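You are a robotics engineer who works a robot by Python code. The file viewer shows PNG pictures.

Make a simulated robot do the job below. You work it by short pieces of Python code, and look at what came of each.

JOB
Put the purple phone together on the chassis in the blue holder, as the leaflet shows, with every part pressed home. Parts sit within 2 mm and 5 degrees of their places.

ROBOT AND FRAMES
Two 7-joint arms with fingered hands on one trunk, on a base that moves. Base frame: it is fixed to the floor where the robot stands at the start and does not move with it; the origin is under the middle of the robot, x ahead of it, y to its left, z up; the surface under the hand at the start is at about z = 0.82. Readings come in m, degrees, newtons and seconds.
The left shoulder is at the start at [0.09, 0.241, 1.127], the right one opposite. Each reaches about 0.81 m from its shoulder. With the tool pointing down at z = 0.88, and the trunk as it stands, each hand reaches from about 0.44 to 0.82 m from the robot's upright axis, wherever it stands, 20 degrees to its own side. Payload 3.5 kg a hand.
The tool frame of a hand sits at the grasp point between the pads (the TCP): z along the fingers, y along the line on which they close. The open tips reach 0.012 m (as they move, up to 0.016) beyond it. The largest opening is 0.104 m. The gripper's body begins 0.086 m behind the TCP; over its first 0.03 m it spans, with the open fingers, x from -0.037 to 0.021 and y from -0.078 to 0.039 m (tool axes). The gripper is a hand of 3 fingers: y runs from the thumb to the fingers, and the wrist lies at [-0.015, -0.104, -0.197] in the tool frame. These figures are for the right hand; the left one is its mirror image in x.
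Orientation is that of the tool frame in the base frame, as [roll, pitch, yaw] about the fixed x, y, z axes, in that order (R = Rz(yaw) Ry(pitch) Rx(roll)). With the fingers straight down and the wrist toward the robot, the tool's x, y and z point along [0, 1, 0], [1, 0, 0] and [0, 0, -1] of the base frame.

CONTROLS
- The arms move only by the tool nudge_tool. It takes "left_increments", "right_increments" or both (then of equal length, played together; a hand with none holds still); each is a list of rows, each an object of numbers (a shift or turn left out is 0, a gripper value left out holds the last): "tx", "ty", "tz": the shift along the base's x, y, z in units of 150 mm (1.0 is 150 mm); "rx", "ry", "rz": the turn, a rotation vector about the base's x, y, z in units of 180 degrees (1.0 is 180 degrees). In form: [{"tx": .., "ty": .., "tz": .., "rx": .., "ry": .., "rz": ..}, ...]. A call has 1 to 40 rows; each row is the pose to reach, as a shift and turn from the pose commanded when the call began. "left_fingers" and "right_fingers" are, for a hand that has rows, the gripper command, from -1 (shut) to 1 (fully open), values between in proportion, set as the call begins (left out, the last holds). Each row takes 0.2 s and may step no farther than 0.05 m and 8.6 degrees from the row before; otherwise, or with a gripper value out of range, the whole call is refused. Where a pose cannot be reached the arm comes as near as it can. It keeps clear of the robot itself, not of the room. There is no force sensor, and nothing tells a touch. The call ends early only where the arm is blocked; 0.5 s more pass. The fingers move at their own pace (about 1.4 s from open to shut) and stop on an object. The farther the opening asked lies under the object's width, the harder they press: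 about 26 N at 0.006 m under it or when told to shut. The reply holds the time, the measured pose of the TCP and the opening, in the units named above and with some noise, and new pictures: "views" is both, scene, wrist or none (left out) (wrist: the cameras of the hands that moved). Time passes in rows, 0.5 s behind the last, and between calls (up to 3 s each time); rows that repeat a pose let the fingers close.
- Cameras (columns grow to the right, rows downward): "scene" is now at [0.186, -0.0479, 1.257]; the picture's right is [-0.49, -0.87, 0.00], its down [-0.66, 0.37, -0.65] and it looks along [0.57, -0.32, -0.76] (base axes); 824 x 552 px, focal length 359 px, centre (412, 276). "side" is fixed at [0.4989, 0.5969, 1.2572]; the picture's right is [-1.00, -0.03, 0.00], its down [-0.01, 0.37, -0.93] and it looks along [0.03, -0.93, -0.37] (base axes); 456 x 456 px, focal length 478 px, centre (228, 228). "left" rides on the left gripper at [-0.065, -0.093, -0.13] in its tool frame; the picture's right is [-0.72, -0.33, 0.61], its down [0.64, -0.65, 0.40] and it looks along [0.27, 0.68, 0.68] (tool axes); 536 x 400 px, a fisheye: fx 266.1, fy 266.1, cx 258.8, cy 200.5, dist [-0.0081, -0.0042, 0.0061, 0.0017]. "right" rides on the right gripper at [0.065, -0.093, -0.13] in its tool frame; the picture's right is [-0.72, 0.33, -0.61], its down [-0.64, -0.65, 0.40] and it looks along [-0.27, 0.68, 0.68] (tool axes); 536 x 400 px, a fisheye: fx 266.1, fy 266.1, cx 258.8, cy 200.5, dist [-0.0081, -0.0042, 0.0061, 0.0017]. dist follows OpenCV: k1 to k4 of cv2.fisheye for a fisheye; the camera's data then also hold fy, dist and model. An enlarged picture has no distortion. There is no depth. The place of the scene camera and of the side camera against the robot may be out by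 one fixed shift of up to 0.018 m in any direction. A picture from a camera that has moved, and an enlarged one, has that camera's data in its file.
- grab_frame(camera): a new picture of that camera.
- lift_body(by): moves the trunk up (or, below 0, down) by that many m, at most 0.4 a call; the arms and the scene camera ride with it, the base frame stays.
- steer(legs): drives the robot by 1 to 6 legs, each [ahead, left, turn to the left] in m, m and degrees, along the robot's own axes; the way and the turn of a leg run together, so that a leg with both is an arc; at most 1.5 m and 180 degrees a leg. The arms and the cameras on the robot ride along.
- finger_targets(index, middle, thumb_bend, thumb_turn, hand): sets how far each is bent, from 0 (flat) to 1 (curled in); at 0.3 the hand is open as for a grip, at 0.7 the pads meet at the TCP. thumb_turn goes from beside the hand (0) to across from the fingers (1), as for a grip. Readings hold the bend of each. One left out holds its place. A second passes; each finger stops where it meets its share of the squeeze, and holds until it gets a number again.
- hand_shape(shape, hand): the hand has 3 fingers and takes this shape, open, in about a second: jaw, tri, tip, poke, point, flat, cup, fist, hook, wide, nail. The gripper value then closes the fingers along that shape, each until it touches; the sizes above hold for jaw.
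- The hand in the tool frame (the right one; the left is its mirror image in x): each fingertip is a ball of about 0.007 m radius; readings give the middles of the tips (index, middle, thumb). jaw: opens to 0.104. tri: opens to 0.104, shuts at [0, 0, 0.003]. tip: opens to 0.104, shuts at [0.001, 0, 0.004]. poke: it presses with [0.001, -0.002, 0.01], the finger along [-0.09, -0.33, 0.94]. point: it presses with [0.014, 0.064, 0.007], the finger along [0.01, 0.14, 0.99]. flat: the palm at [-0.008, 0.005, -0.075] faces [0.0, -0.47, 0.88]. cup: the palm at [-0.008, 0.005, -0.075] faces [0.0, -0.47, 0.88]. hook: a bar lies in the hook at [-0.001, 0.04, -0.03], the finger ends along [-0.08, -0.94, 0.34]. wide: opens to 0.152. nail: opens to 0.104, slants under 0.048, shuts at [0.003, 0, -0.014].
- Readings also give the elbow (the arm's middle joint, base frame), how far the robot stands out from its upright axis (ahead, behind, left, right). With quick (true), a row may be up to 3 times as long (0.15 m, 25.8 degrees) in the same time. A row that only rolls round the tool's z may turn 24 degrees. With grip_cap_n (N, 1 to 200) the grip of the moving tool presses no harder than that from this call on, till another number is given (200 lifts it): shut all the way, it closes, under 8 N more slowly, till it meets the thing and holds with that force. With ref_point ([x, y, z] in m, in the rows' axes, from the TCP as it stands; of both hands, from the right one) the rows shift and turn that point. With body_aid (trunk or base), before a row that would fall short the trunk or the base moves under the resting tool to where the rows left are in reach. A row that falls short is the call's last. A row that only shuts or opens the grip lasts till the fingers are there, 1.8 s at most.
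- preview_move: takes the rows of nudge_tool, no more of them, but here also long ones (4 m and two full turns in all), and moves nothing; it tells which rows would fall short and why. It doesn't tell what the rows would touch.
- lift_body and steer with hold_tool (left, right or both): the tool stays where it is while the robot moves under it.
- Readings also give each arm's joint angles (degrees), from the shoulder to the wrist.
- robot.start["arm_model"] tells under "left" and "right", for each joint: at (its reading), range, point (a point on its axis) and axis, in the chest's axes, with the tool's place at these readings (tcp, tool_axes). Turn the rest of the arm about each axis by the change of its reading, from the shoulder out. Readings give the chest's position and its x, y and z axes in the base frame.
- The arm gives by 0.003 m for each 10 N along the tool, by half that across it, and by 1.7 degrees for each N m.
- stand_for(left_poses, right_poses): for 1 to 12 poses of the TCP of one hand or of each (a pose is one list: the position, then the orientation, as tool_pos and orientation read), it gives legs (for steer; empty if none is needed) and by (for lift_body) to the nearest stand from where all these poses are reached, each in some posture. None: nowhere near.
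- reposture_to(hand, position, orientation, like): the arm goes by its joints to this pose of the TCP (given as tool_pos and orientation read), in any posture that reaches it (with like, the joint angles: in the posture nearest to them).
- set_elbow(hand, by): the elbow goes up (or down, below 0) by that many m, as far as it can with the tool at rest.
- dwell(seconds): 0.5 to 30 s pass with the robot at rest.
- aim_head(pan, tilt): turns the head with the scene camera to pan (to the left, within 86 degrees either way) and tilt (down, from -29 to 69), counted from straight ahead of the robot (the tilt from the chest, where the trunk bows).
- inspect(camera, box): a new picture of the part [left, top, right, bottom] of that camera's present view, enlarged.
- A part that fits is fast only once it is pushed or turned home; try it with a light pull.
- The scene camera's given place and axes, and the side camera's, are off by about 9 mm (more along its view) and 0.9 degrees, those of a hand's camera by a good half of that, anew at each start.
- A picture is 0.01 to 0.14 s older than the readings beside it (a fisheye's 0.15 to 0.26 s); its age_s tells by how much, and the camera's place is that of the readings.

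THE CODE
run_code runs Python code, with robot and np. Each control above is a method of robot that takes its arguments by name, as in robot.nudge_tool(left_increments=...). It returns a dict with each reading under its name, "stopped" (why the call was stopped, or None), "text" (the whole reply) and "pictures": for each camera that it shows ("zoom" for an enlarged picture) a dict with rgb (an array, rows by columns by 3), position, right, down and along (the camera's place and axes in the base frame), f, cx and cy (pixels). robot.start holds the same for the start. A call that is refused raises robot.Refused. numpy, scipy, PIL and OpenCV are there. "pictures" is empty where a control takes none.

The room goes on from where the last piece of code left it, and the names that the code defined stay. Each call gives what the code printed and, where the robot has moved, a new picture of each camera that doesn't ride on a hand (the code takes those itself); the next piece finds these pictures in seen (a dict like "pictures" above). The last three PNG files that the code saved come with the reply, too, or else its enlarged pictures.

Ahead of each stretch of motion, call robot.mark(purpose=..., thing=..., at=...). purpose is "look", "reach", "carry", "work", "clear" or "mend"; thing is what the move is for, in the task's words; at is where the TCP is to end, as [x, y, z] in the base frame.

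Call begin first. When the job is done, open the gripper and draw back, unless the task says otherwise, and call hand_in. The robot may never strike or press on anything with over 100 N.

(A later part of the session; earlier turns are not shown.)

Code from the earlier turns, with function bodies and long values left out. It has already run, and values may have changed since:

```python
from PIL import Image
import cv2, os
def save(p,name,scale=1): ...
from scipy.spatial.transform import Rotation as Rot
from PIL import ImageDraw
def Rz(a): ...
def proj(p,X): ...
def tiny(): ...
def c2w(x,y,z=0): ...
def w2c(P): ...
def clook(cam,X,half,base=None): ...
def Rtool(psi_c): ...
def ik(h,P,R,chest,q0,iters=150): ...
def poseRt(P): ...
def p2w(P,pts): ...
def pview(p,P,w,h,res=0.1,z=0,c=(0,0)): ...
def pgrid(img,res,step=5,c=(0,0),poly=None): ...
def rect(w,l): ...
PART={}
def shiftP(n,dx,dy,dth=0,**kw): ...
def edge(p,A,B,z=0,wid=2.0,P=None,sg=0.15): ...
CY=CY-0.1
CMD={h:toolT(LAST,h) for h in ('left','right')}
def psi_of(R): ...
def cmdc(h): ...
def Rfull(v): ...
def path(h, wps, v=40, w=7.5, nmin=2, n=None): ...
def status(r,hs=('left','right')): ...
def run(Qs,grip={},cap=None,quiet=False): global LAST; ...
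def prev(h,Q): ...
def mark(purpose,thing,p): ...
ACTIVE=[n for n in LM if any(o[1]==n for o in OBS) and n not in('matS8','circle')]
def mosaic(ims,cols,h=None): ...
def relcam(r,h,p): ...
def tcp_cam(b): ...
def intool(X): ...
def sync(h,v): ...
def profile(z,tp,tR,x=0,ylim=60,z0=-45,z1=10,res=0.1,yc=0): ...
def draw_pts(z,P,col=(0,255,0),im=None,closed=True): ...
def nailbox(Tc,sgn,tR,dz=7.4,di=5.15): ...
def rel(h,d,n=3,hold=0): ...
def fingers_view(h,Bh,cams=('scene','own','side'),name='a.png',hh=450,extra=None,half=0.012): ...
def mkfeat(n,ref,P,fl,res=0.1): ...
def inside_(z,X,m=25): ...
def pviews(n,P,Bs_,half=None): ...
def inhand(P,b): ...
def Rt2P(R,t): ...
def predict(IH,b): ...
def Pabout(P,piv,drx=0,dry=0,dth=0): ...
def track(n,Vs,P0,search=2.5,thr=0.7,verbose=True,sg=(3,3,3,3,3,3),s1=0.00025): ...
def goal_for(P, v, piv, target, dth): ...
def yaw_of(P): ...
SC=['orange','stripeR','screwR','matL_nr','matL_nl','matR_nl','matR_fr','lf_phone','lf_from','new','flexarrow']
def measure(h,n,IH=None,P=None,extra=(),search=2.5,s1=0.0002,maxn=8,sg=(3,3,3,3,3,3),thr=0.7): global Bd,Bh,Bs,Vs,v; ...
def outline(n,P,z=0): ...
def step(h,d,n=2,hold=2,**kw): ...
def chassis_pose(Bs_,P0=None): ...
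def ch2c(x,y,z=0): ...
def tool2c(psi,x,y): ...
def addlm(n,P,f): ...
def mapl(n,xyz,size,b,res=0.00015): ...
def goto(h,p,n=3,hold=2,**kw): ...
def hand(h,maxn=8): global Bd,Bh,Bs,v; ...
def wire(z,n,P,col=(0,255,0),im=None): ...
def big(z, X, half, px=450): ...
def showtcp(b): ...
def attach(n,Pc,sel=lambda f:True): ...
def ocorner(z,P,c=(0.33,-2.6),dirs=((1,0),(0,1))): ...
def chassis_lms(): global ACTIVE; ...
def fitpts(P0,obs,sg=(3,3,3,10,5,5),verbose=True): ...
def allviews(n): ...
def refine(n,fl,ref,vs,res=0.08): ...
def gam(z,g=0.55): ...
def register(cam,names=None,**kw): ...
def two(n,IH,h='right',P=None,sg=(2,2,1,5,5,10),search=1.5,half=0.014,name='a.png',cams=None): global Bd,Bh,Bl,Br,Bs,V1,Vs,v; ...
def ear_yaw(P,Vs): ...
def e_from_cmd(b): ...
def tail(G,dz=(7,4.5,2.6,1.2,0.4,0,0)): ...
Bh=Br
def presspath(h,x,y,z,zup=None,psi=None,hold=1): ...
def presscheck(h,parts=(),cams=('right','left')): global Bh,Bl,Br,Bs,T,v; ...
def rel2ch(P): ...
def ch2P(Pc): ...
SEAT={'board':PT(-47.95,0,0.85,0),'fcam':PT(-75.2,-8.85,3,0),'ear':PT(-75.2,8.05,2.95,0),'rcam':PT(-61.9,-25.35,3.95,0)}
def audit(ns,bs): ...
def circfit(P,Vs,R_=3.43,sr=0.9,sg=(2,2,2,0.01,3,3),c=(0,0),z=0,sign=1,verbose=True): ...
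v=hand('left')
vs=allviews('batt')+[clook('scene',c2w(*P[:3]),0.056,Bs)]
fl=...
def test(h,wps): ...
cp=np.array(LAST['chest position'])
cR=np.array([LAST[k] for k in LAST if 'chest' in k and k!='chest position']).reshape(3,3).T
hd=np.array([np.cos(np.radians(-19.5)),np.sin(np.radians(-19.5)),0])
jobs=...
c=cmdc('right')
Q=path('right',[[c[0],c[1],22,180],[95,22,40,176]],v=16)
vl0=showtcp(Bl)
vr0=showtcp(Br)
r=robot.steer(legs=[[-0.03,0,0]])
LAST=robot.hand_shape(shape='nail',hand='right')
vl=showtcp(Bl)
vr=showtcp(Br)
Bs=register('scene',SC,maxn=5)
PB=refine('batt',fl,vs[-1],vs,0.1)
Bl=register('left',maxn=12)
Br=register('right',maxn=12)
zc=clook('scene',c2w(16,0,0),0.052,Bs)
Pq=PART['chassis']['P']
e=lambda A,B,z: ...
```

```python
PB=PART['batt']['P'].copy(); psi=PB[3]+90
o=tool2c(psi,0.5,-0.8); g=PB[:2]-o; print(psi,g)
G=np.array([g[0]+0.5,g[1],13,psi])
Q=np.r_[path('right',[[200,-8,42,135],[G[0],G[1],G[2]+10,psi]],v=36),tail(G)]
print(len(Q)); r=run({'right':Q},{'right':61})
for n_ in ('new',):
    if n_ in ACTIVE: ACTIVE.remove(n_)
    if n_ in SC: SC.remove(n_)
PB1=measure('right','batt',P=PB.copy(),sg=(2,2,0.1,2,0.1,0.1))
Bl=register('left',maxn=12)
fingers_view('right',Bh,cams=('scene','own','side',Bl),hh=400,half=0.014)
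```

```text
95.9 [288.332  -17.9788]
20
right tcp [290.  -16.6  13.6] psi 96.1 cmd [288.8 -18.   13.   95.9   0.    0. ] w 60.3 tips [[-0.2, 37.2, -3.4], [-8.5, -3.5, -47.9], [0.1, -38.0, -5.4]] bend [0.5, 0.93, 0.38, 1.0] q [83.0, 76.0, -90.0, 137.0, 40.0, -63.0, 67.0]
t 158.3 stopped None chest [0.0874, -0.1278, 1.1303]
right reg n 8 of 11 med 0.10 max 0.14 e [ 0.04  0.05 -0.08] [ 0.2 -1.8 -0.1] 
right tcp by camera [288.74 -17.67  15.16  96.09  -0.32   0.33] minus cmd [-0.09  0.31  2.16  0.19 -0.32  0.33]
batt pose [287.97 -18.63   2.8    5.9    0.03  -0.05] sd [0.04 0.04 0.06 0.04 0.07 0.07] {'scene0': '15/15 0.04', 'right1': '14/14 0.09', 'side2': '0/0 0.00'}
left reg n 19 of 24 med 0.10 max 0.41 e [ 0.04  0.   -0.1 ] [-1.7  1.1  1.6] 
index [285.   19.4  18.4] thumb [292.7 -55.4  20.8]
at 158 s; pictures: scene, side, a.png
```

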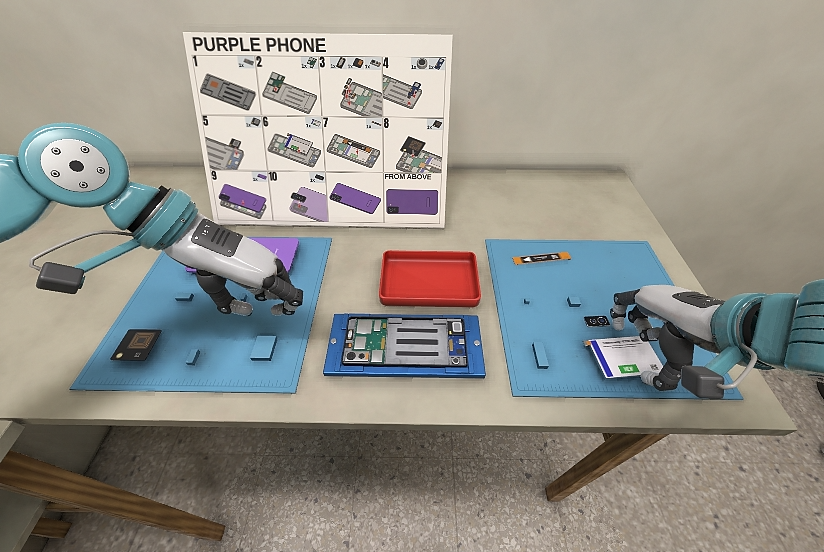

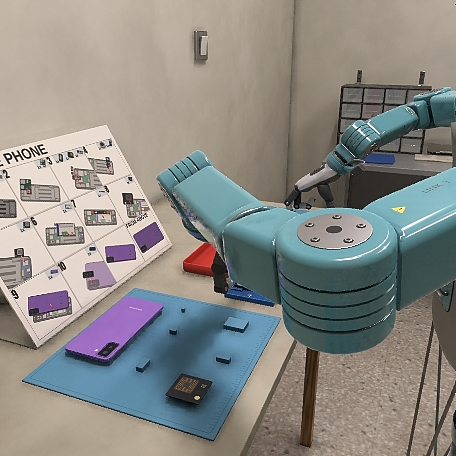

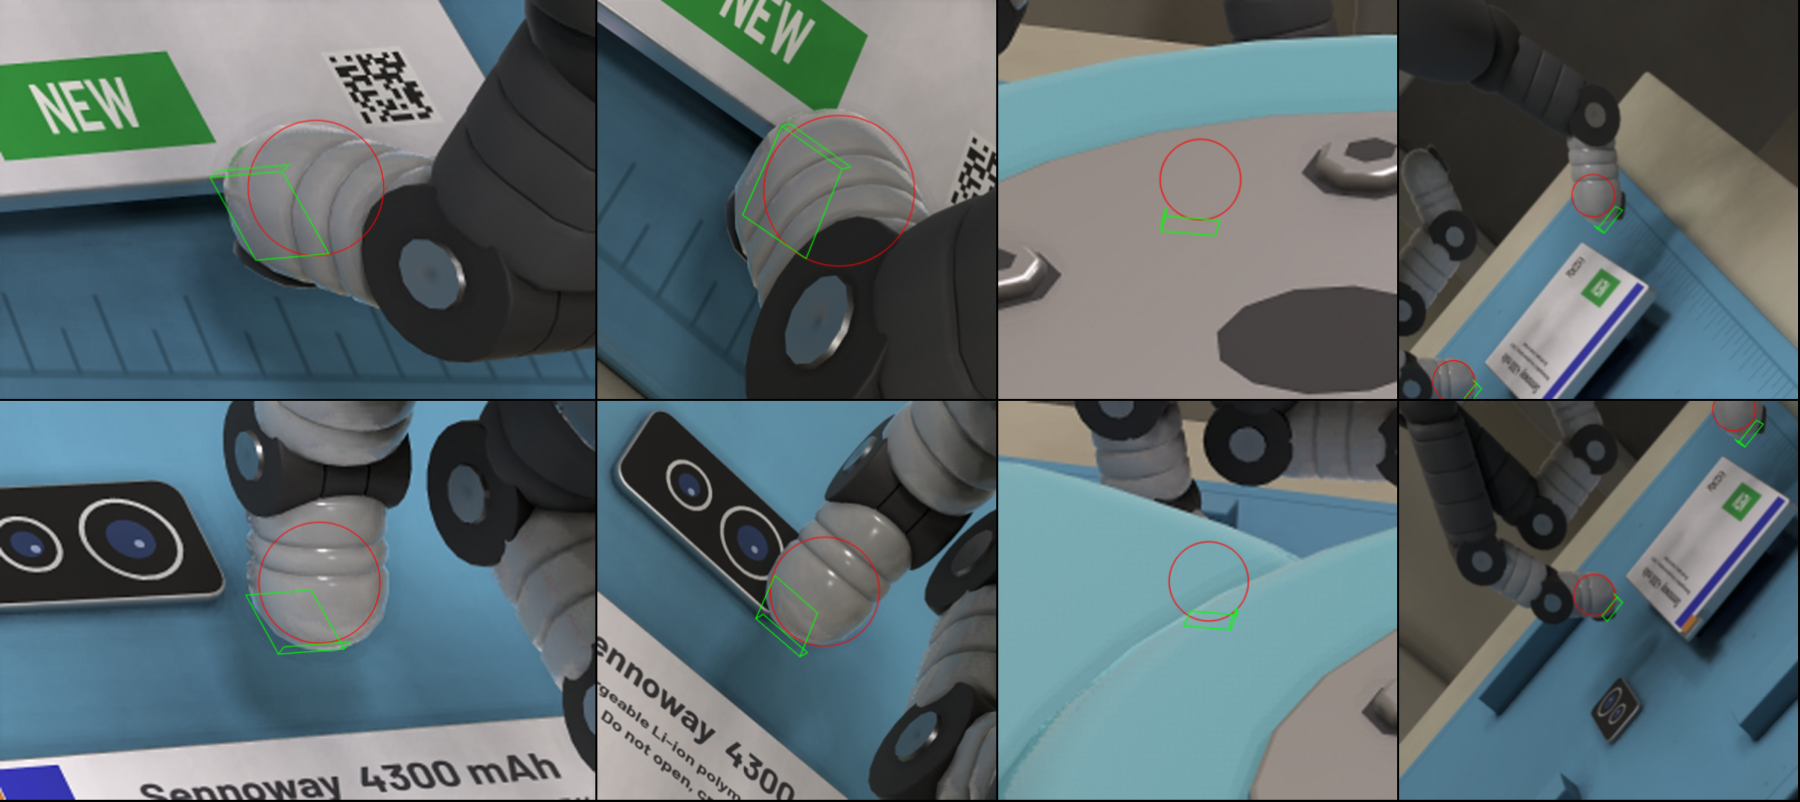

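```python
def profile(h,b,cam,xoff=0,half=0.05,res=0.1,yr=(-55,55),zr=(-35,20),parts=()):
    tp,tR=tcp_cam(b); z=clook(cam['cam'],tp+[0,0,0.008],half,cam)
    ys=np.arange(yr[0],yr[1]+.01,res); zs=np.arange(zr[0],zr[1]+.01,res)
    YY,ZZ_=np.meshgrid(ys,zs); W=tp+(np.c_[np.full(YY.size,xoff),YY.ravel(),ZZ_.ravel()]/1000)@tR.T
    uv=proj(z,W).astype(np.float32); im=cv2.remap(gam(z,0.65)['rgb'],uv[:,0].reshape(YY.shape),uv[:,1].reshape(YY.shape),cv2.INTER_CUBIC)
    I=Image.fromarray(im); dd=ImageDraw.Draw(I); U=lambda a,b_:((a-yr[0])/res,(b_-zr[0])/res)
    for a in range(int(np.ceil(yr[0]/5))*5,int(yr[1])+1,5):
        dd.text((U(a,0)[0],2),str(a),fill=(255,255,0))
        for b_ in range(int(np.ceil(zr[0]/5))*5,int(zr[1])+1,5):
            u,w_=U(a,b_); dd.line([(u-2,w_),(u+2,w_)],fill=(255,0,0)); dd.line([(u,w_-2),(u,w_+2)],fill=(255,0,0))
    for b_ in range(int(np.ceil(zr[0]/5))*5,int(zr[1])+1,5): dd.text((2,U(0,b_)[1]),str(b_),fill=(255,255,0))
    for pts in parts:
        q=(np.array(pts)-tp)@tR*1000; l=[U(a,b_) for _,a,b_ in q]; dd.line(l+l[:1],fill=(0,255,0))
    return np.array(I)
def section(n,P,x=0):
    q=PART[n]; return p2w(P,[(x,-q['l']/2,0),(x,q['l']/2,0),(x,q['l']/2,-q['t']),(x,-q['l']/2,-q['t'])])
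i0=profile('right',Bh,Bl,parts=[section('batt',PB)])
d=np.r_[g[0]-v[0],g[1]-v[1],1.5-v[2],psi-v[3]]; print(d)
r=step('right',d,n=4,hold=3,grip={'right':53.5}); status(r,['right'])
v=hand('right'); Bl=register('left',maxn=12,verbose=False)
i1=profile('right',Bh,Bl,parts=[section('batt',PB)])
save(mosaic([i0,i1],1),'a.png')
```

```text
[ -0.4129  -0.3126 -13.6645  -0.1867]
right tcp [288.1 -18.6  -0.5] psi 96.1 cmd [288.4 -18.3  -0.7  95.7   0.    0. ] w 52.9 tips [[-0.1, 34.0, -10.1], [-8.5, -3.5, -47.9], [0.0, -34.9, -10.6]] bend [0.55, 0.93, 0.38, 1.0] q [81.0, 75.0, -91.0, 136.0, 37.0, -62.0, 69.0]
t 159.9 stopped None chest [0.0875, -0.1278, 1.1303]
right reg n 10 of 12 med 0.09 max 0.16 e [-0.03  0.04 -0.02] [ 0.4 -1.2  0.3] 
right tcp by camera [288.09 -18.56   0.58  96.07  -0.42   0.37] minus cmd [-0.33 -0.27  1.25  0.36 -0.42  0.37]
at 160 s; pictures: scene, side, a.png
```

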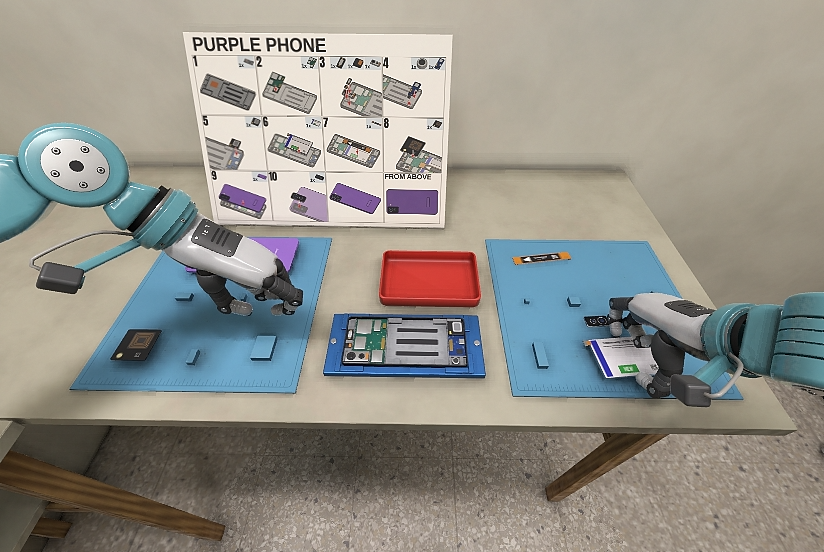

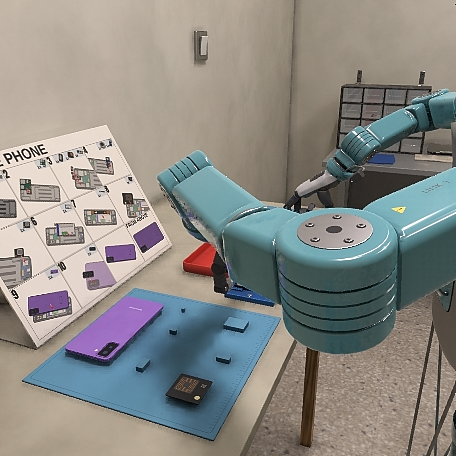

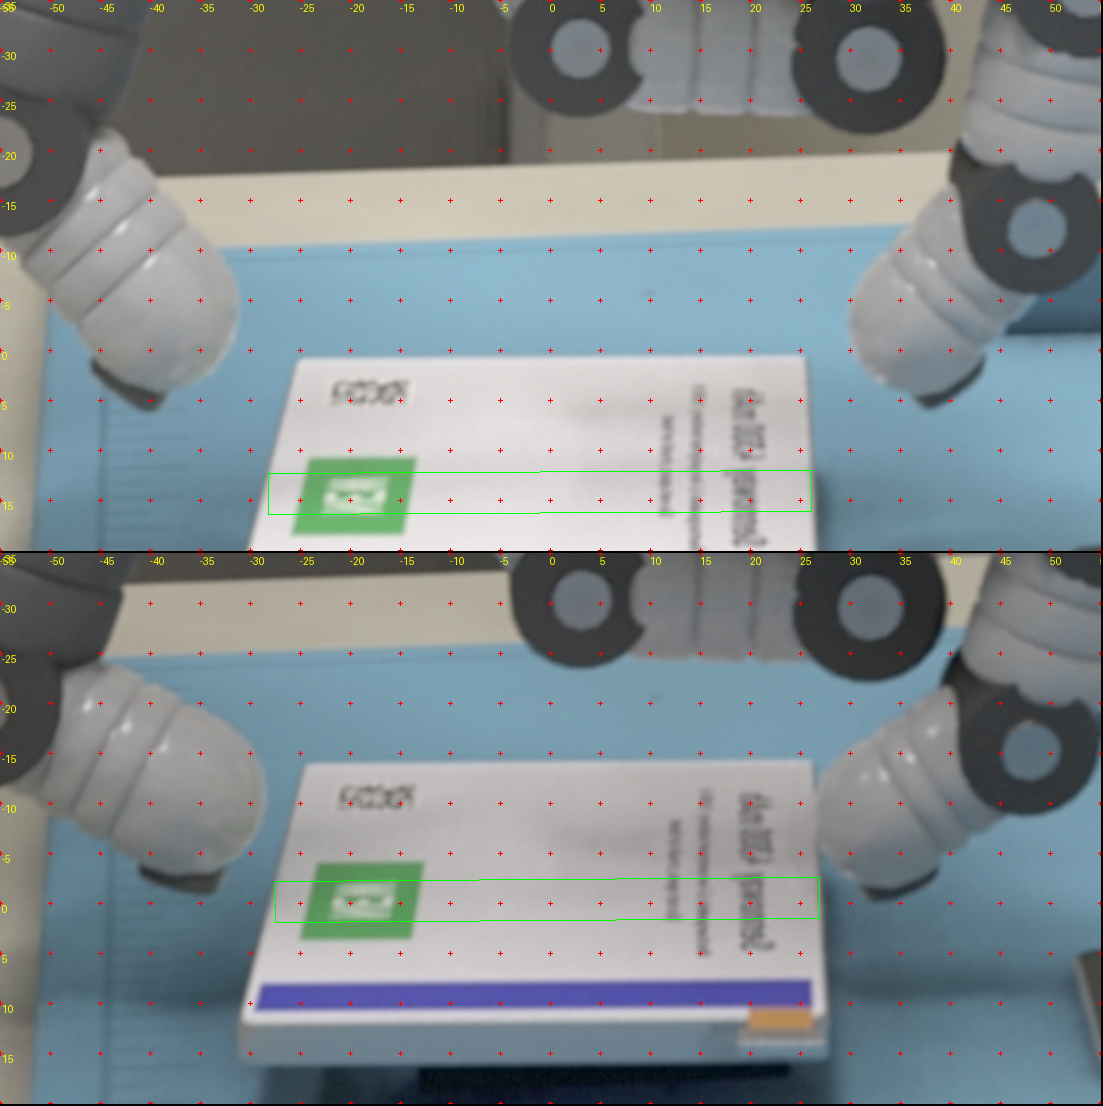

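```python
d=np.r_[287.8-v[0],-17.85-v[1],-4.7-v[2],-0.15,0.9,-0.3]; print(d)
r=step('right',d,n=3,hold=3); status(r,['right'])
PB1=measure('right','batt',P=PB.copy(),sg=(2,2,1,2,2,2)); Bl=register('left',maxn=12,verbose=False)
i1=profile('right',Bh,Bl,parts=[section('batt',PB)])
X=c2w(*PB[:3]); save(mosaic([i1,big(clook('right',X,0.045,Bh),X,0.04,551)],2),'a.png')
```

```text
[-0.2858  0.7147 -5.283  -0.15    0.9    -0.3   ]
right tcp [289.2 -16.5  -5.2] psi 95.7 cmd [288.1 -17.6  -5.9  95.6   0.9  -0.3] w 53.3 tips [[-0.1, 34.0, -10.1], [-8.5, -3.5, -47.9], [0.0, -34.9, -10.6]] bend [0.55, 0.93, 0.38, 1.0] q [80.0, 75.0, -91.0, 136.0, 34.0, -62.0, 70.0]
t 161.2 stopped None chest [0.0874, -0.1277, 1.1304]
right reg n 9 of 11 med 0.09 max 0.14 e [-0.03  0.08  0.05] [ 0.1 -0.9 -0.3] 
right tcp by camera [288.4  -16.53  -4.33  95.77   0.82   0.04] minus cmd [ 0.27  1.05  1.62  0.21 -0.08  0.34]
batt pose [287.76 -18.3    2.99   6.27   0.34   0.01] sd [0.07 0.08 0.13 0.07 0.13 0.17] {'scene0': '12/12 0.06', 'right1': '6/12 0.23', 'side2': '0/0 0.00'}
at 161 s; pictures: scene, side, a.png
```

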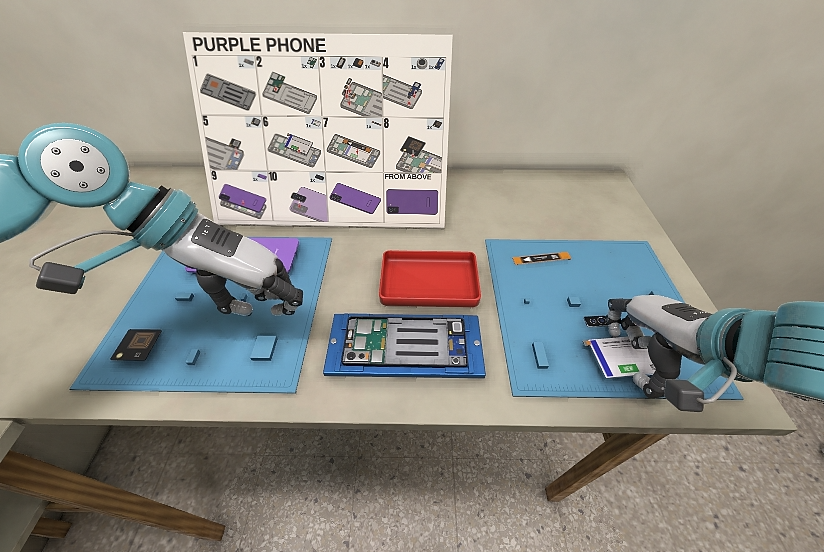

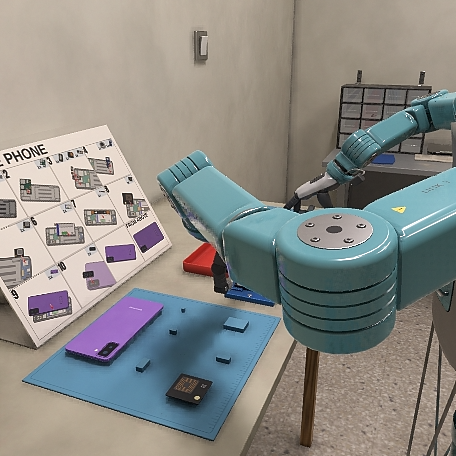

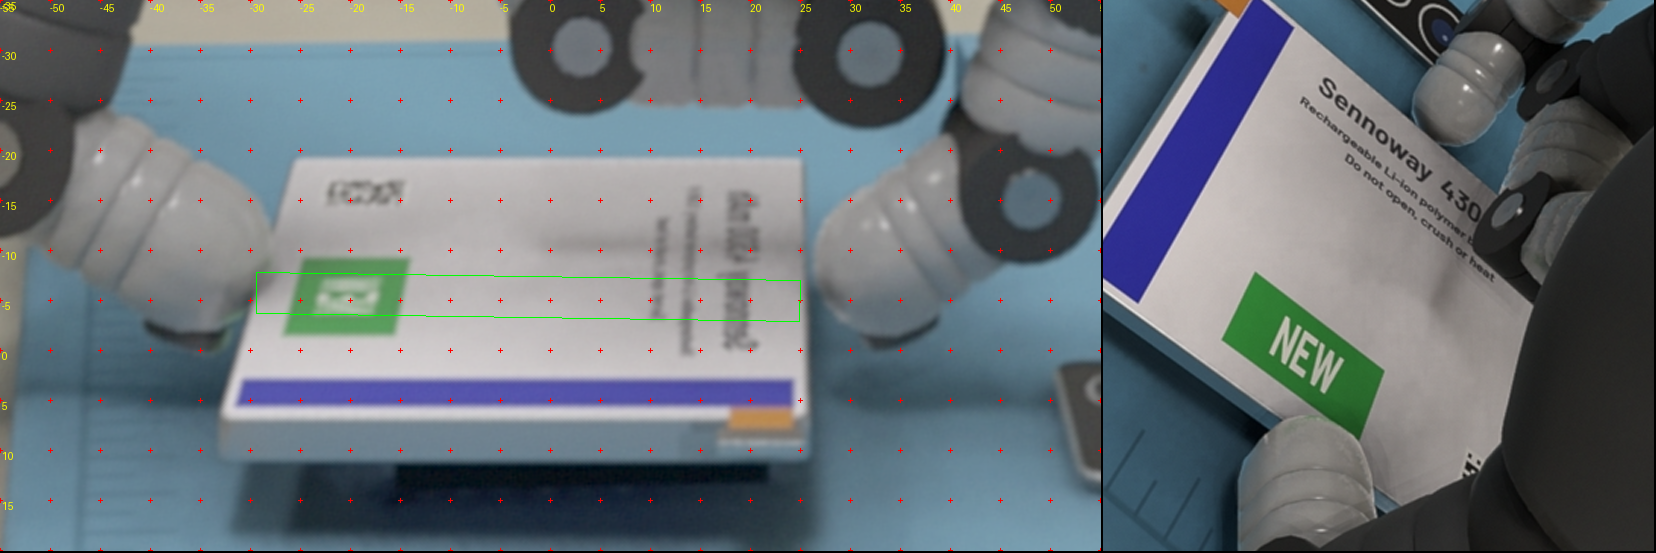

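```python
r=step('right',[0,0,0],n=1,hold=4,grip={'right':0},cap=7.5); status(r,['right'])
P1=measure('right','batt',P=PB1.copy(),search=3,sg=(3,3,3,3,4,4)); Bl=register('left',maxn=12,verbose=False)
i1=profile('right',Bh,Bl,parts=[section('batt',P1)])
X=c2w(*P1[:3]); save(mosaic([i1,big(clook('right',X,0.045,Bh),X,0.04,551)],2),'a.png')
```

```text
right tcp [289.4 -16.5  -4.8] psi 95.7 cmd [288.1 -17.6  -5.9  95.6   0.9  -0.3] w 50.6 tips [[0.9, 29.7, -12.9], [-9.4, -3.5, -55.9], [-1.0, -33.1, -10.7]] bend [0.61, 0.99, 0.38, 1.0] q [80.0, 75.0, -91.0, 136.0, 34.0, -62.0, 70.0]
t 163.0 stopped None chest [0.0873, -0.1277, 1.1304]
right reg n 12 of 18 med 0.11 max 0.20 e [-0.08  0.1   0.04] [ 0.1 -1.3 -0.5] 
right tcp by camera [288.43 -16.62  -3.74  95.76   0.77  -0.  ] minus cmd [ 0.3   0.95  2.21  0.19 -0.13  0.3 ]
batt pose [287.75 -18.26   2.92   6.18   0.59  -0.15] sd [0.05 0.07 0.1  0.06 0.11 0.13] {'scene0': '11/11 0.02', 'right1': '11/11 0.05', 'side2': '0/0 0.00'}
at 163 s; pictures: scene, side, a.png
```

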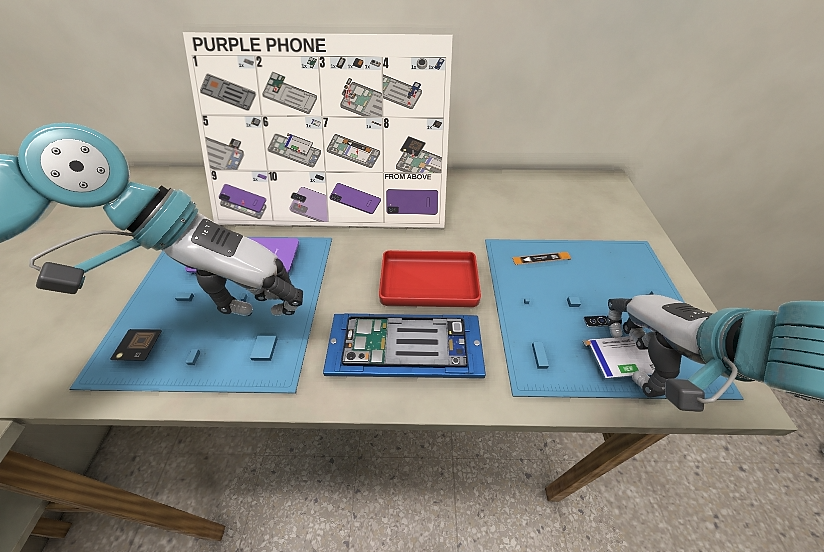

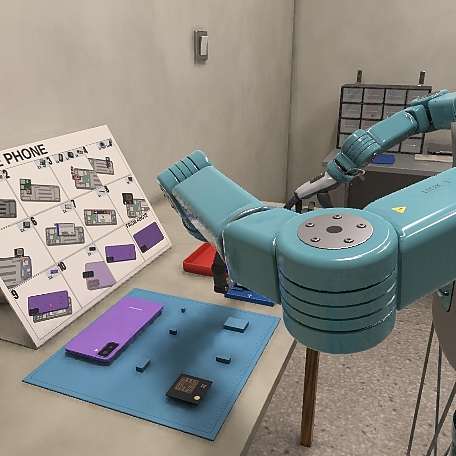

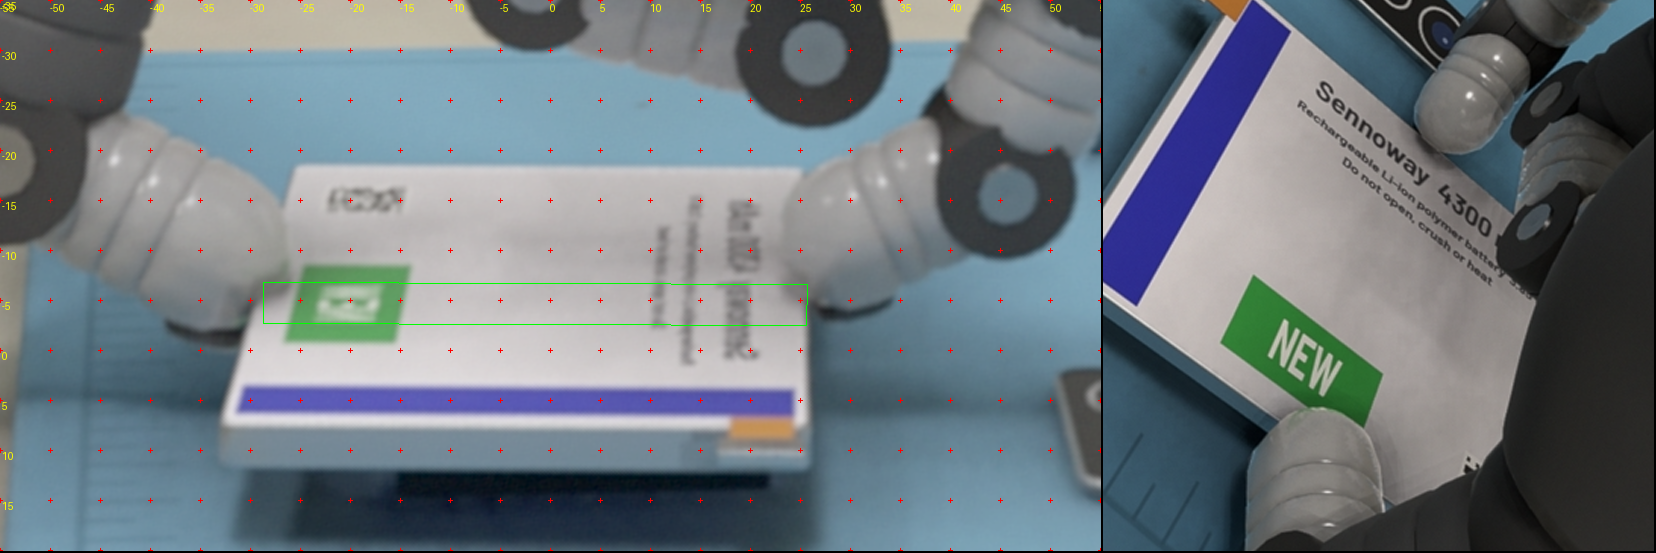

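```python
IH=inhand(P1,Bh)
mark('carry','battery',[16,2,0])
c=cmdc('right'); Q=np.array([c+[0,0,dz,0,0,0] for dz in (1.5,4,7,9,9.5,9.5,9.5)])
r=run({'right':Q})
P2=measure('right','batt',IH=IH,search=5,sg=(3,3,3,4,6,10)); Bl=register('left',maxn=12,verbose=False)
i1=profile('right',Bh,Bl,parts=[section('batt',P2)])
X=c2w(*P2[:3]); save(mosaic([i1,wire(big(clook('right',X,0.05,Bh),X,0.048,551),'batt',P2)],2),'a.png')
```

```text
right tcp [288.6 -18.    4. ] psi 95.7 cmd [288.1 -17.6   3.6  95.6   0.9  -0.3] w 48.1 tips [[1.3, 30.2, -13.4], [-9.5, -1.5, -57.7], [0.1, -32.6, -12.8]] bend [0.61, 1.0, 0.38, 1.0] q [80.0, 75.0, -90.0, 137.0, 36.0, -63.0, 70.0]
t 164.5 stopped None chest [0.0875, -0.1278, 1.1303]
right reg n 8 of 9 med 0.10 max 0.14 e [-0.    0.1   0.18] [ 0.8  0.9 -0.4] 
right tcp by camera [287.63 -17.45   4.7   95.72   0.83   0.03] minus cmd [-0.5   0.12  1.14  0.16 -0.07  0.33]
predicted [286.94 -19.09  11.35   6.14   0.65  -0.12]
batt pose [287.36 -19.23  10.27   5.95   3.05  -3.14] sd [0.06 0.07 0.11 0.07 0.12 0.15] {'scene0': '11/11 0.04', 'right1': '11/11 0.10', 'side2': '0/0 0.00'}
at 165 s; pictures: scene, side, a.png
```

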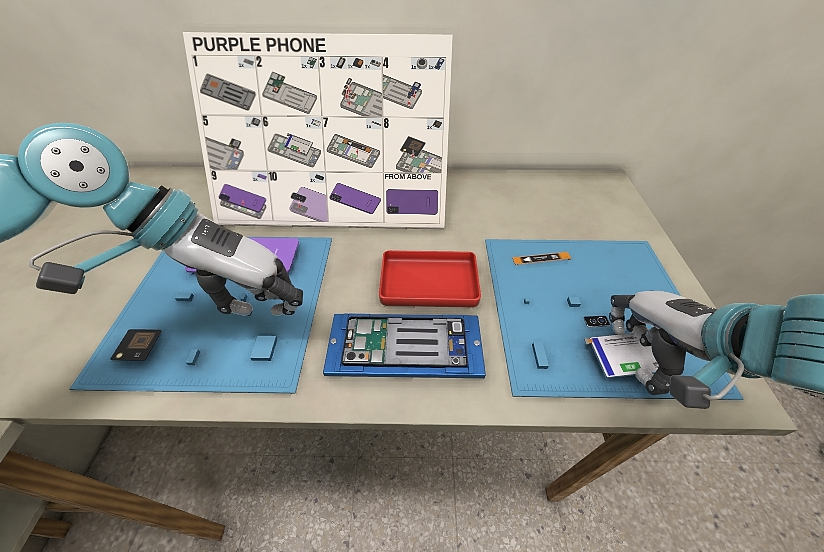

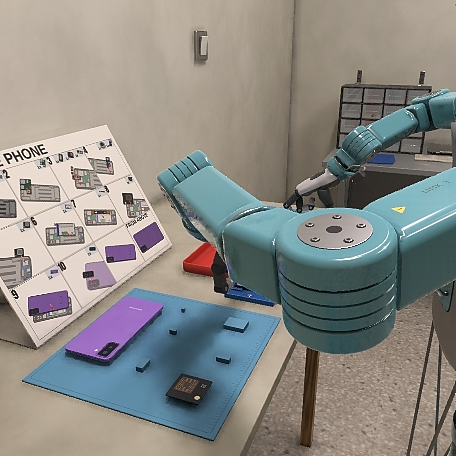

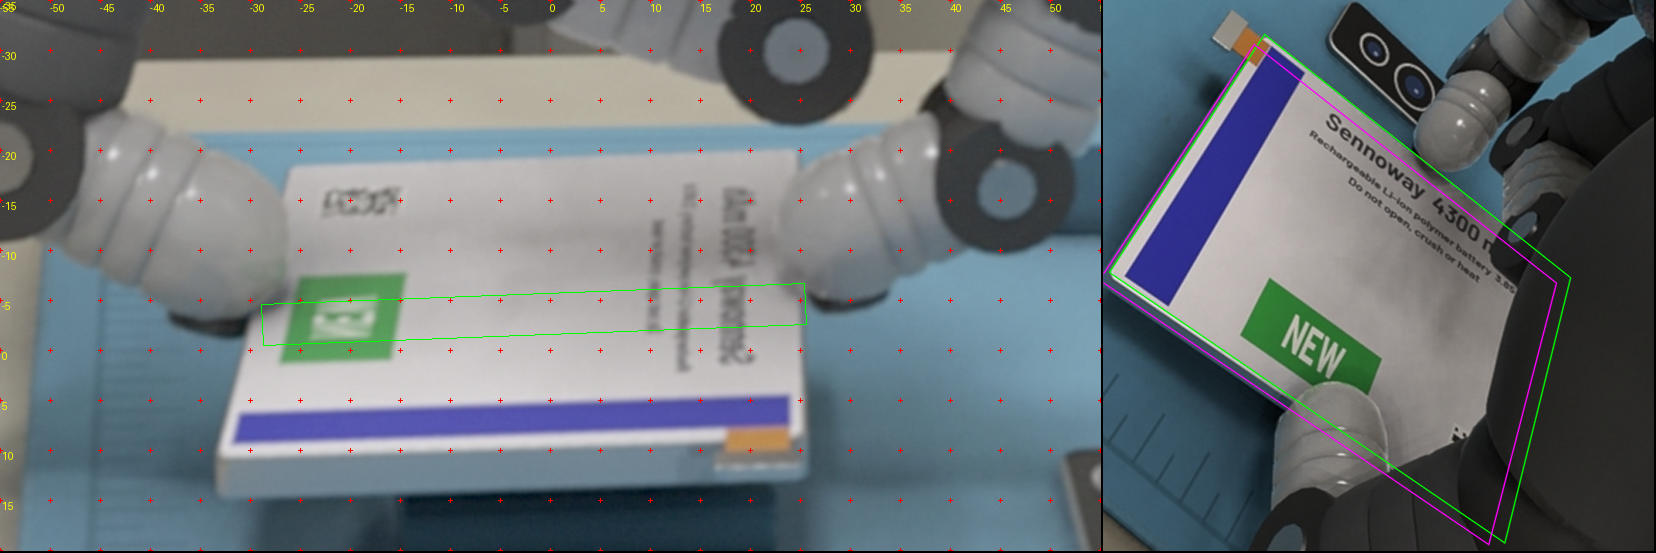

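```python
IH=inhand(P2,Bh)
LAST=robot.dwell(seconds=1.0); status(LAST,['right'])
P2b=measure('right','batt',IH=IH,search=4,sg=(3,3,3,4,6,10)); Bl=register('left',maxn=12,verbose=False)
IH2=inhand(P2b,Bh); print('in hand shift mm',((IH2[1]-IH[1])*1000).round(2),'turn',Rot.from_matrix(IH2[0]@IH[0].T).as_rotvec(degrees=True).round(2))
i1=profile('right',Bh,Bl,parts=[section('batt',P2b)])
tp,tR=tcp_cam(Bh); X=p2w(P2b,[0,27,-1])[0]
save(mosaic([i1,gam(big(clook('scene',X,0.02,Bs),X,0.014,551),0.7)],2),'a.png')
```

```text
right tcp [288.4 -18.1   3.9] psi 95.7 cmd [288.1 -17.6   3.6  95.6   0.9  -0.3] w 48.1 tips [[1.3, 30.2, -13.4], [-9.5, -1.5, -57.7], [0.1, -32.6, -12.8]] bend [0.61, 1.0, 0.38, 1.0] q [80.0, 75.0, -90.0, 137.0, 36.0, -63.0, 70.0]
t 165.5 stopped None chest [0.0875, -0.1278, 1.1303]
right reg n 8 of 9 med 0.10 max 0.14 e [0.02 0.09 0.17] [ 0.8  0.9 -0.4] 
right tcp by camera [287.4  -17.44   4.59  95.76   0.82   0.06] minus cmd [-0.73  0.14  1.04  0.19 -0.08  0.36]
predicted [287.14 -19.21  10.17   5.99   3.04  -3.11]
batt pose [287.06 -19.43  10.46   5.93   2.93  -3.1 ] sd [0.05 0.07 0.1  0.06 0.12 0.15] {'scene0': '11/11 0.03', 'right1': '11/11 0.07', 'side2': '0/0 0.00'}
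in hand shift mm [ 0.1  -0.21 -0.29] turn [0.11 0.01 0.06]
at 166 s; pictures: scene, side, a.png
```

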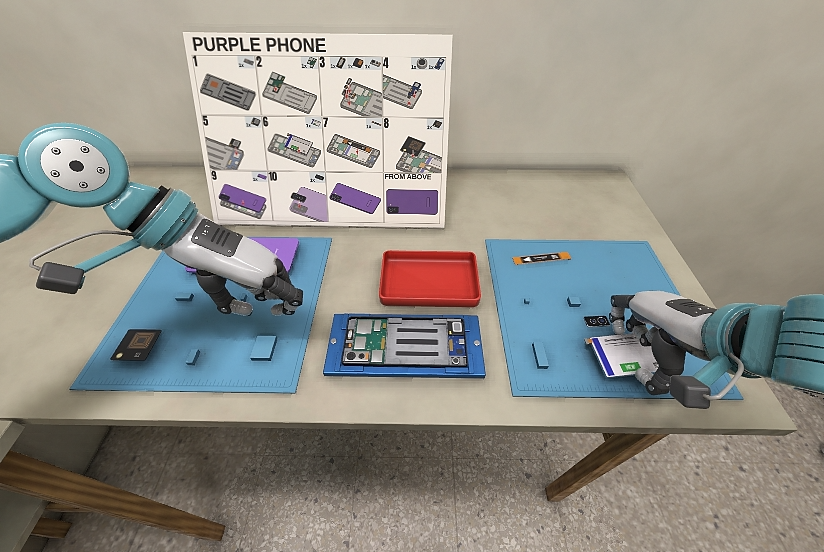

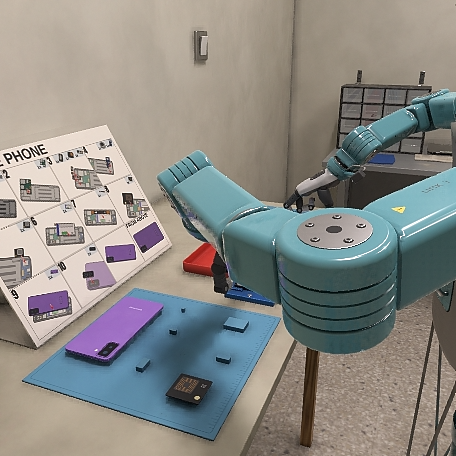

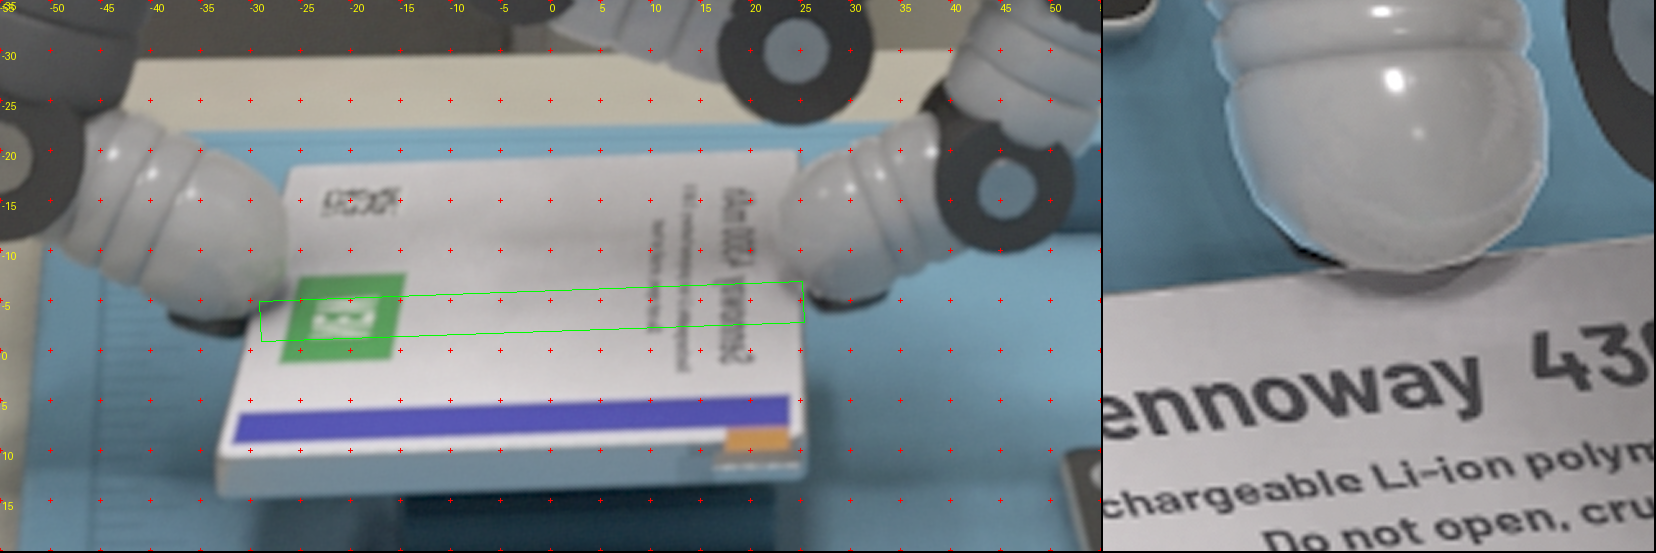

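```python
def vec_of(p,R,psi0):
    tl=Rot.from_matrix(Rz(-CY)@R@Rtool(psi_of(R)).T@Rz(CY)).as_rotvec(degrees=True)
    ps=psi_of(R)+tl[2]; return np.r_[w2c(p),psi0+(ps-psi0+180)%360-180,tl[:2]]
def hand_for(Pd,IH,psi0):
    R,t=poseRt(Pd); Rh=R@IH[0].T; return vec_of(t-Rh@IH[1],Rh,psi0)
def tail6(G,dz=(7,4.5,2.6,1.2,0.4,0,0)): return np.array([G+np.array([0,0,d,0,0,0]) for d in dz])
IH=IH2; SEAT['batt']=np.array([16.0,0,4.1,0,0,0])
Gt=hand_for(ch2P(np.array([16,0,12.5,0,0,0])),IH,90); print(Gt.round(2), (hand_for(P2b,IH,96)-v).round(2))
G=Gt-np.array([-0.6,0.3,1.2,0,0,0]); c=cmdc('right')
mid=(c+G)/2; mid[2]=19
Q=np.r_[path('right',[np.r_[c[0]-25,c[1]+4,15,c[3:]],mid,G+[3,0,10,0,0,0]],v=28),tail6(G)]
print(len(Q)); prev('right',Q)
r=run({'right':Q})
P3=two('batt',IH,'right',half=0.05,cams=('right','left'),search=3,sg=(3,3,2,3,4,4)); print('rel',rel2ch(P3).round(2))
```

```text
[16.56  1.47  6.37 89.55 -2.1   3.19] [ 0.  0.  0. -0.  0. -0.]
19
every row is in reach
right fingertips at the last pose, as now bent (base frame): [[0.486, -0.267, 0.851], [0.453, -0.268, 0.895], [0.427, -0.246, 0.851]]
right tcp [20.   1.2  5.2] psi 89.9 cmd [17.2  1.2  5.2 89.5 -2.1  3.2] w 48.1 tips [[1.3, 30.2, -13.4], [-9.5, -1.5, -57.7], [0.1, -32.6, -12.8]] bend [0.61, 1.0, 0.38, 1.0] q [81.0, 18.0, -88.0, 115.0, 36.0, -95.0, 95.0]
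t 169.4 stopped None chest [0.0872, -0.1265, 1.1319]
right tcp by camera [18.55  1.65  7.37 89.84 -2.01  3.5 ] minus cmd [1.39 0.49 2.2  0.29 0.09 0.31]
predicted [18.37 -0.01 13.34  0.05  0.1   0.43]
batt pose [18.13 -0.24 13.31 -0.16 -0.02 -4.34] sd [0.03 0.02 0.04 0.05 0.08 0.08] {'right0': '11/11 0.05', 'left1': '15/15 0.03'}
rel [17.8  -0.05 13.47  0.02 -0.02 -4.44]
at 169 s; pictures: scene, side, a.png
```

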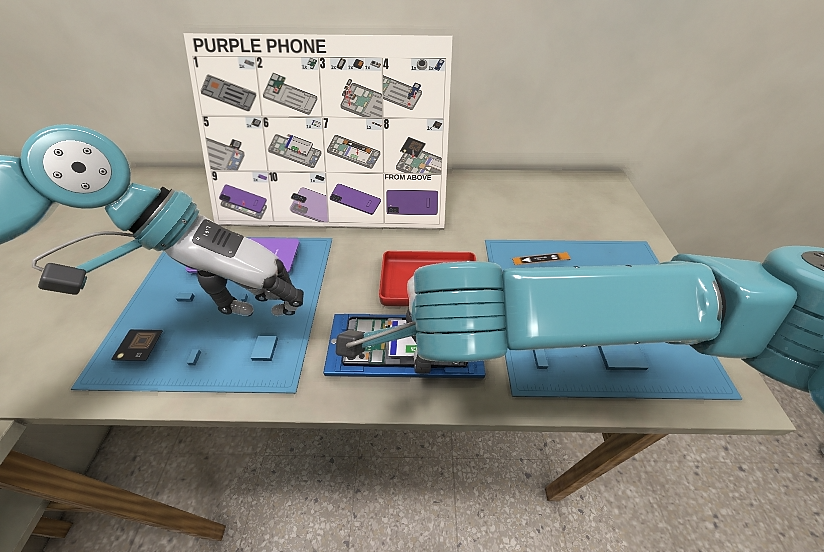

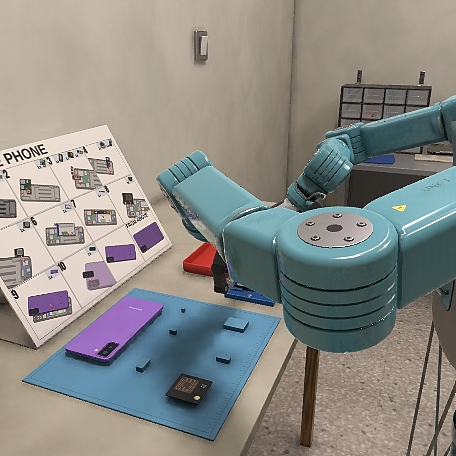

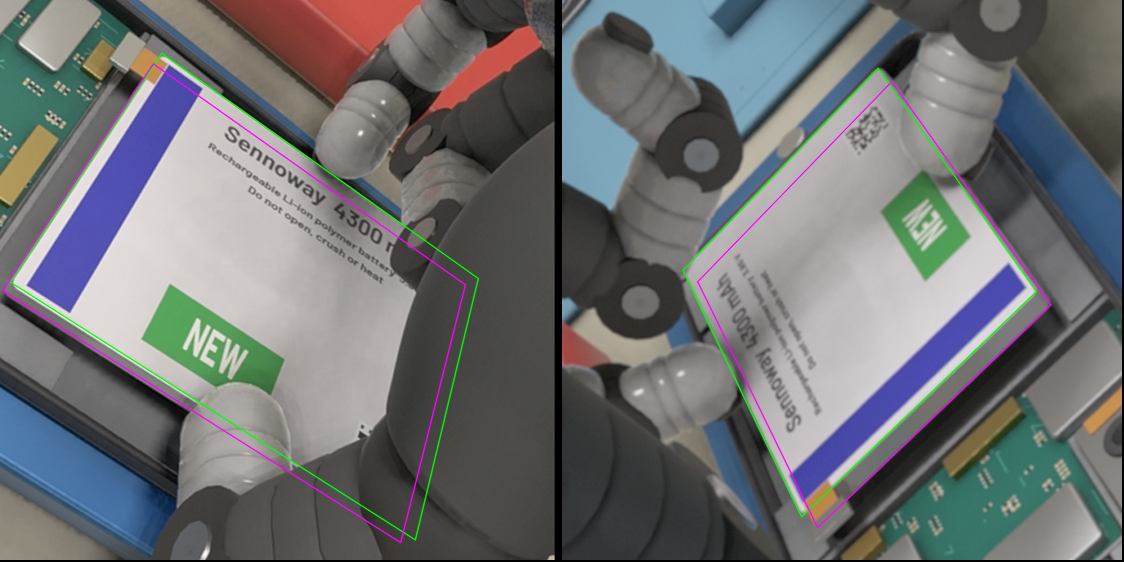

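```python
IH=inhand(P3,Br)
c=cmdc('right'); d=np.array([-1.75,0.05,-2.9,0,0,0])
Q=np.array([c+d*np.array([a,a,b,a,0,0]) for a,b in ((0.4,0.2),(0.85,0.6),(1,0.9),(1,1),(1,1),(1,1))])
r=run({'right':Q},quiet=True)
P4=two('batt',IH,'right',half=0.05,cams=('right','left'),search=2,sg=(3,3,2,3,4,4)); print('rel',rel2ch(P4).round(2))
```

```text
right tcp by camera [16.97  1.45  2.61 89.83 -2.03  3.52] minus cmd [1.56 0.23 0.34 0.29 0.07 0.33]
predicted [16.55 -0.44  8.56 -0.17 -0.04 -4.33]
batt pose [16.58 -0.36  8.45 -0.15 -0.01 -4.7 ] sd [0.03 0.02 0.04 0.05 0.08 0.08] {'right0': '11/11 0.04', 'left1': '15/15 0.03'}
rel [16.25 -0.18  8.61  0.02 -0.01 -4.8 ]
at 171 s; pictures: scene, side, a.png
```

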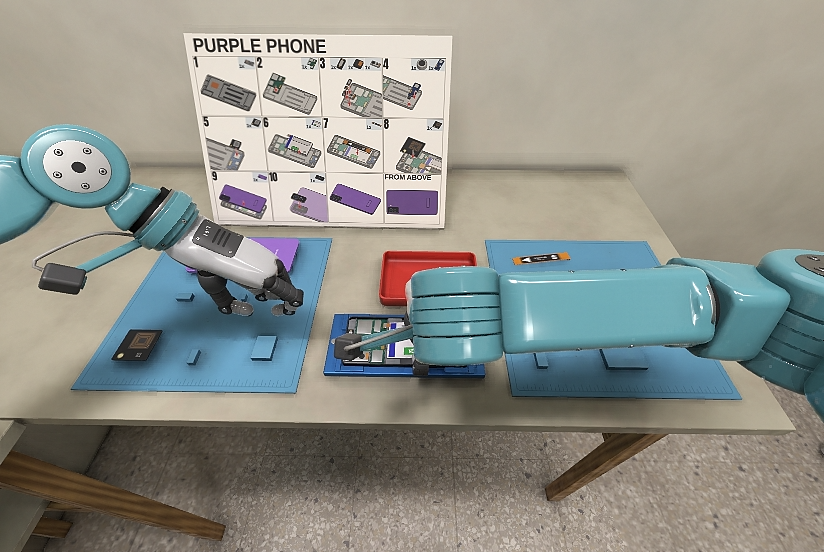

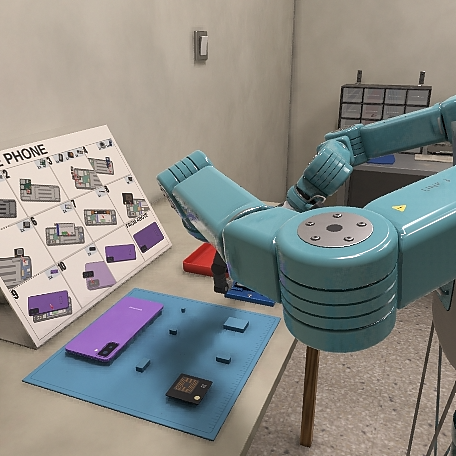

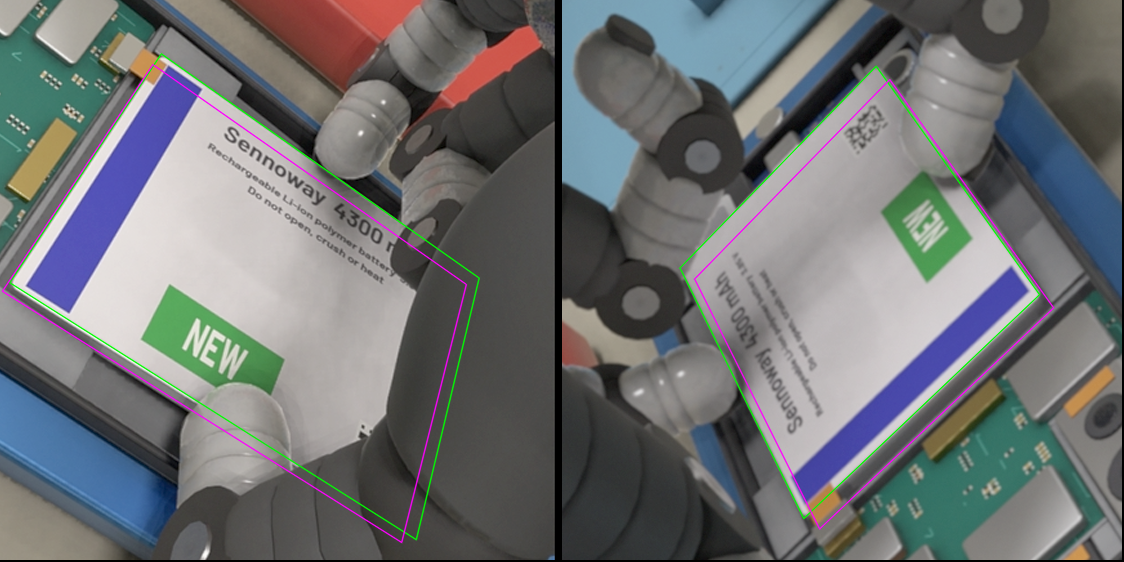

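```python
IH=inhand(P4,Br)
c=cmdc('right'); d=np.array([-0.75,0.1,-1.9,0,0,0])
Q=np.array([c+d*np.array([a,a,b,a,0,0]) for a,b in ((0.6,0.15),(1,0.5),(1,0.85),(1,1),(1,1),(1,1))])
r=run({'right':Q},quiet=True)
P4=two('batt',IH,'right',half=0.05,cams=('right','left'),search=2,sg=(3,3,2,3,4,4)); print('rel',rel2ch(P4).round(2))
track('chassis',[clook(b['cam'],c2w(x,0,0),0.042,b) for x in (-48,48) for b in (Bl,Br)],PART['chassis']['P'],search=2,sg=(2,2,0.03,1,0.02,0.02),thr=0.8);
```

```text
right tcp by camera [15.71  2.04  1.63 89.78 -2.08  3.55] minus cmd [1.06 0.73 1.26 0.23 0.01 0.36]
predicted [15.32  0.24  7.48 -0.21 -0.07 -4.66]
batt pose [15.59 -0.24  7.56  0.65  0.32 -3.6 ] sd [0.05 0.03 0.04 0.06 0.1  0.1 ] {'right0': '11/11 0.24', 'left1': '14/15 0.09'}
rel [15.27 -0.06  7.72  0.83  0.32 -3.7 ]
chassis pose [ 0.43 -0.52 -0.09 -0.01 -0.    0.1 ] sd [0.04 0.03 0.03 0.03 0.02 0.02] {'left0': '10/10 0.05', 'right1': '0/11 0.36', 'left2': '5/5 0.07', 'right3': '0/0 0.00'}
at 172 s; pictures: scene, side, a.png
```

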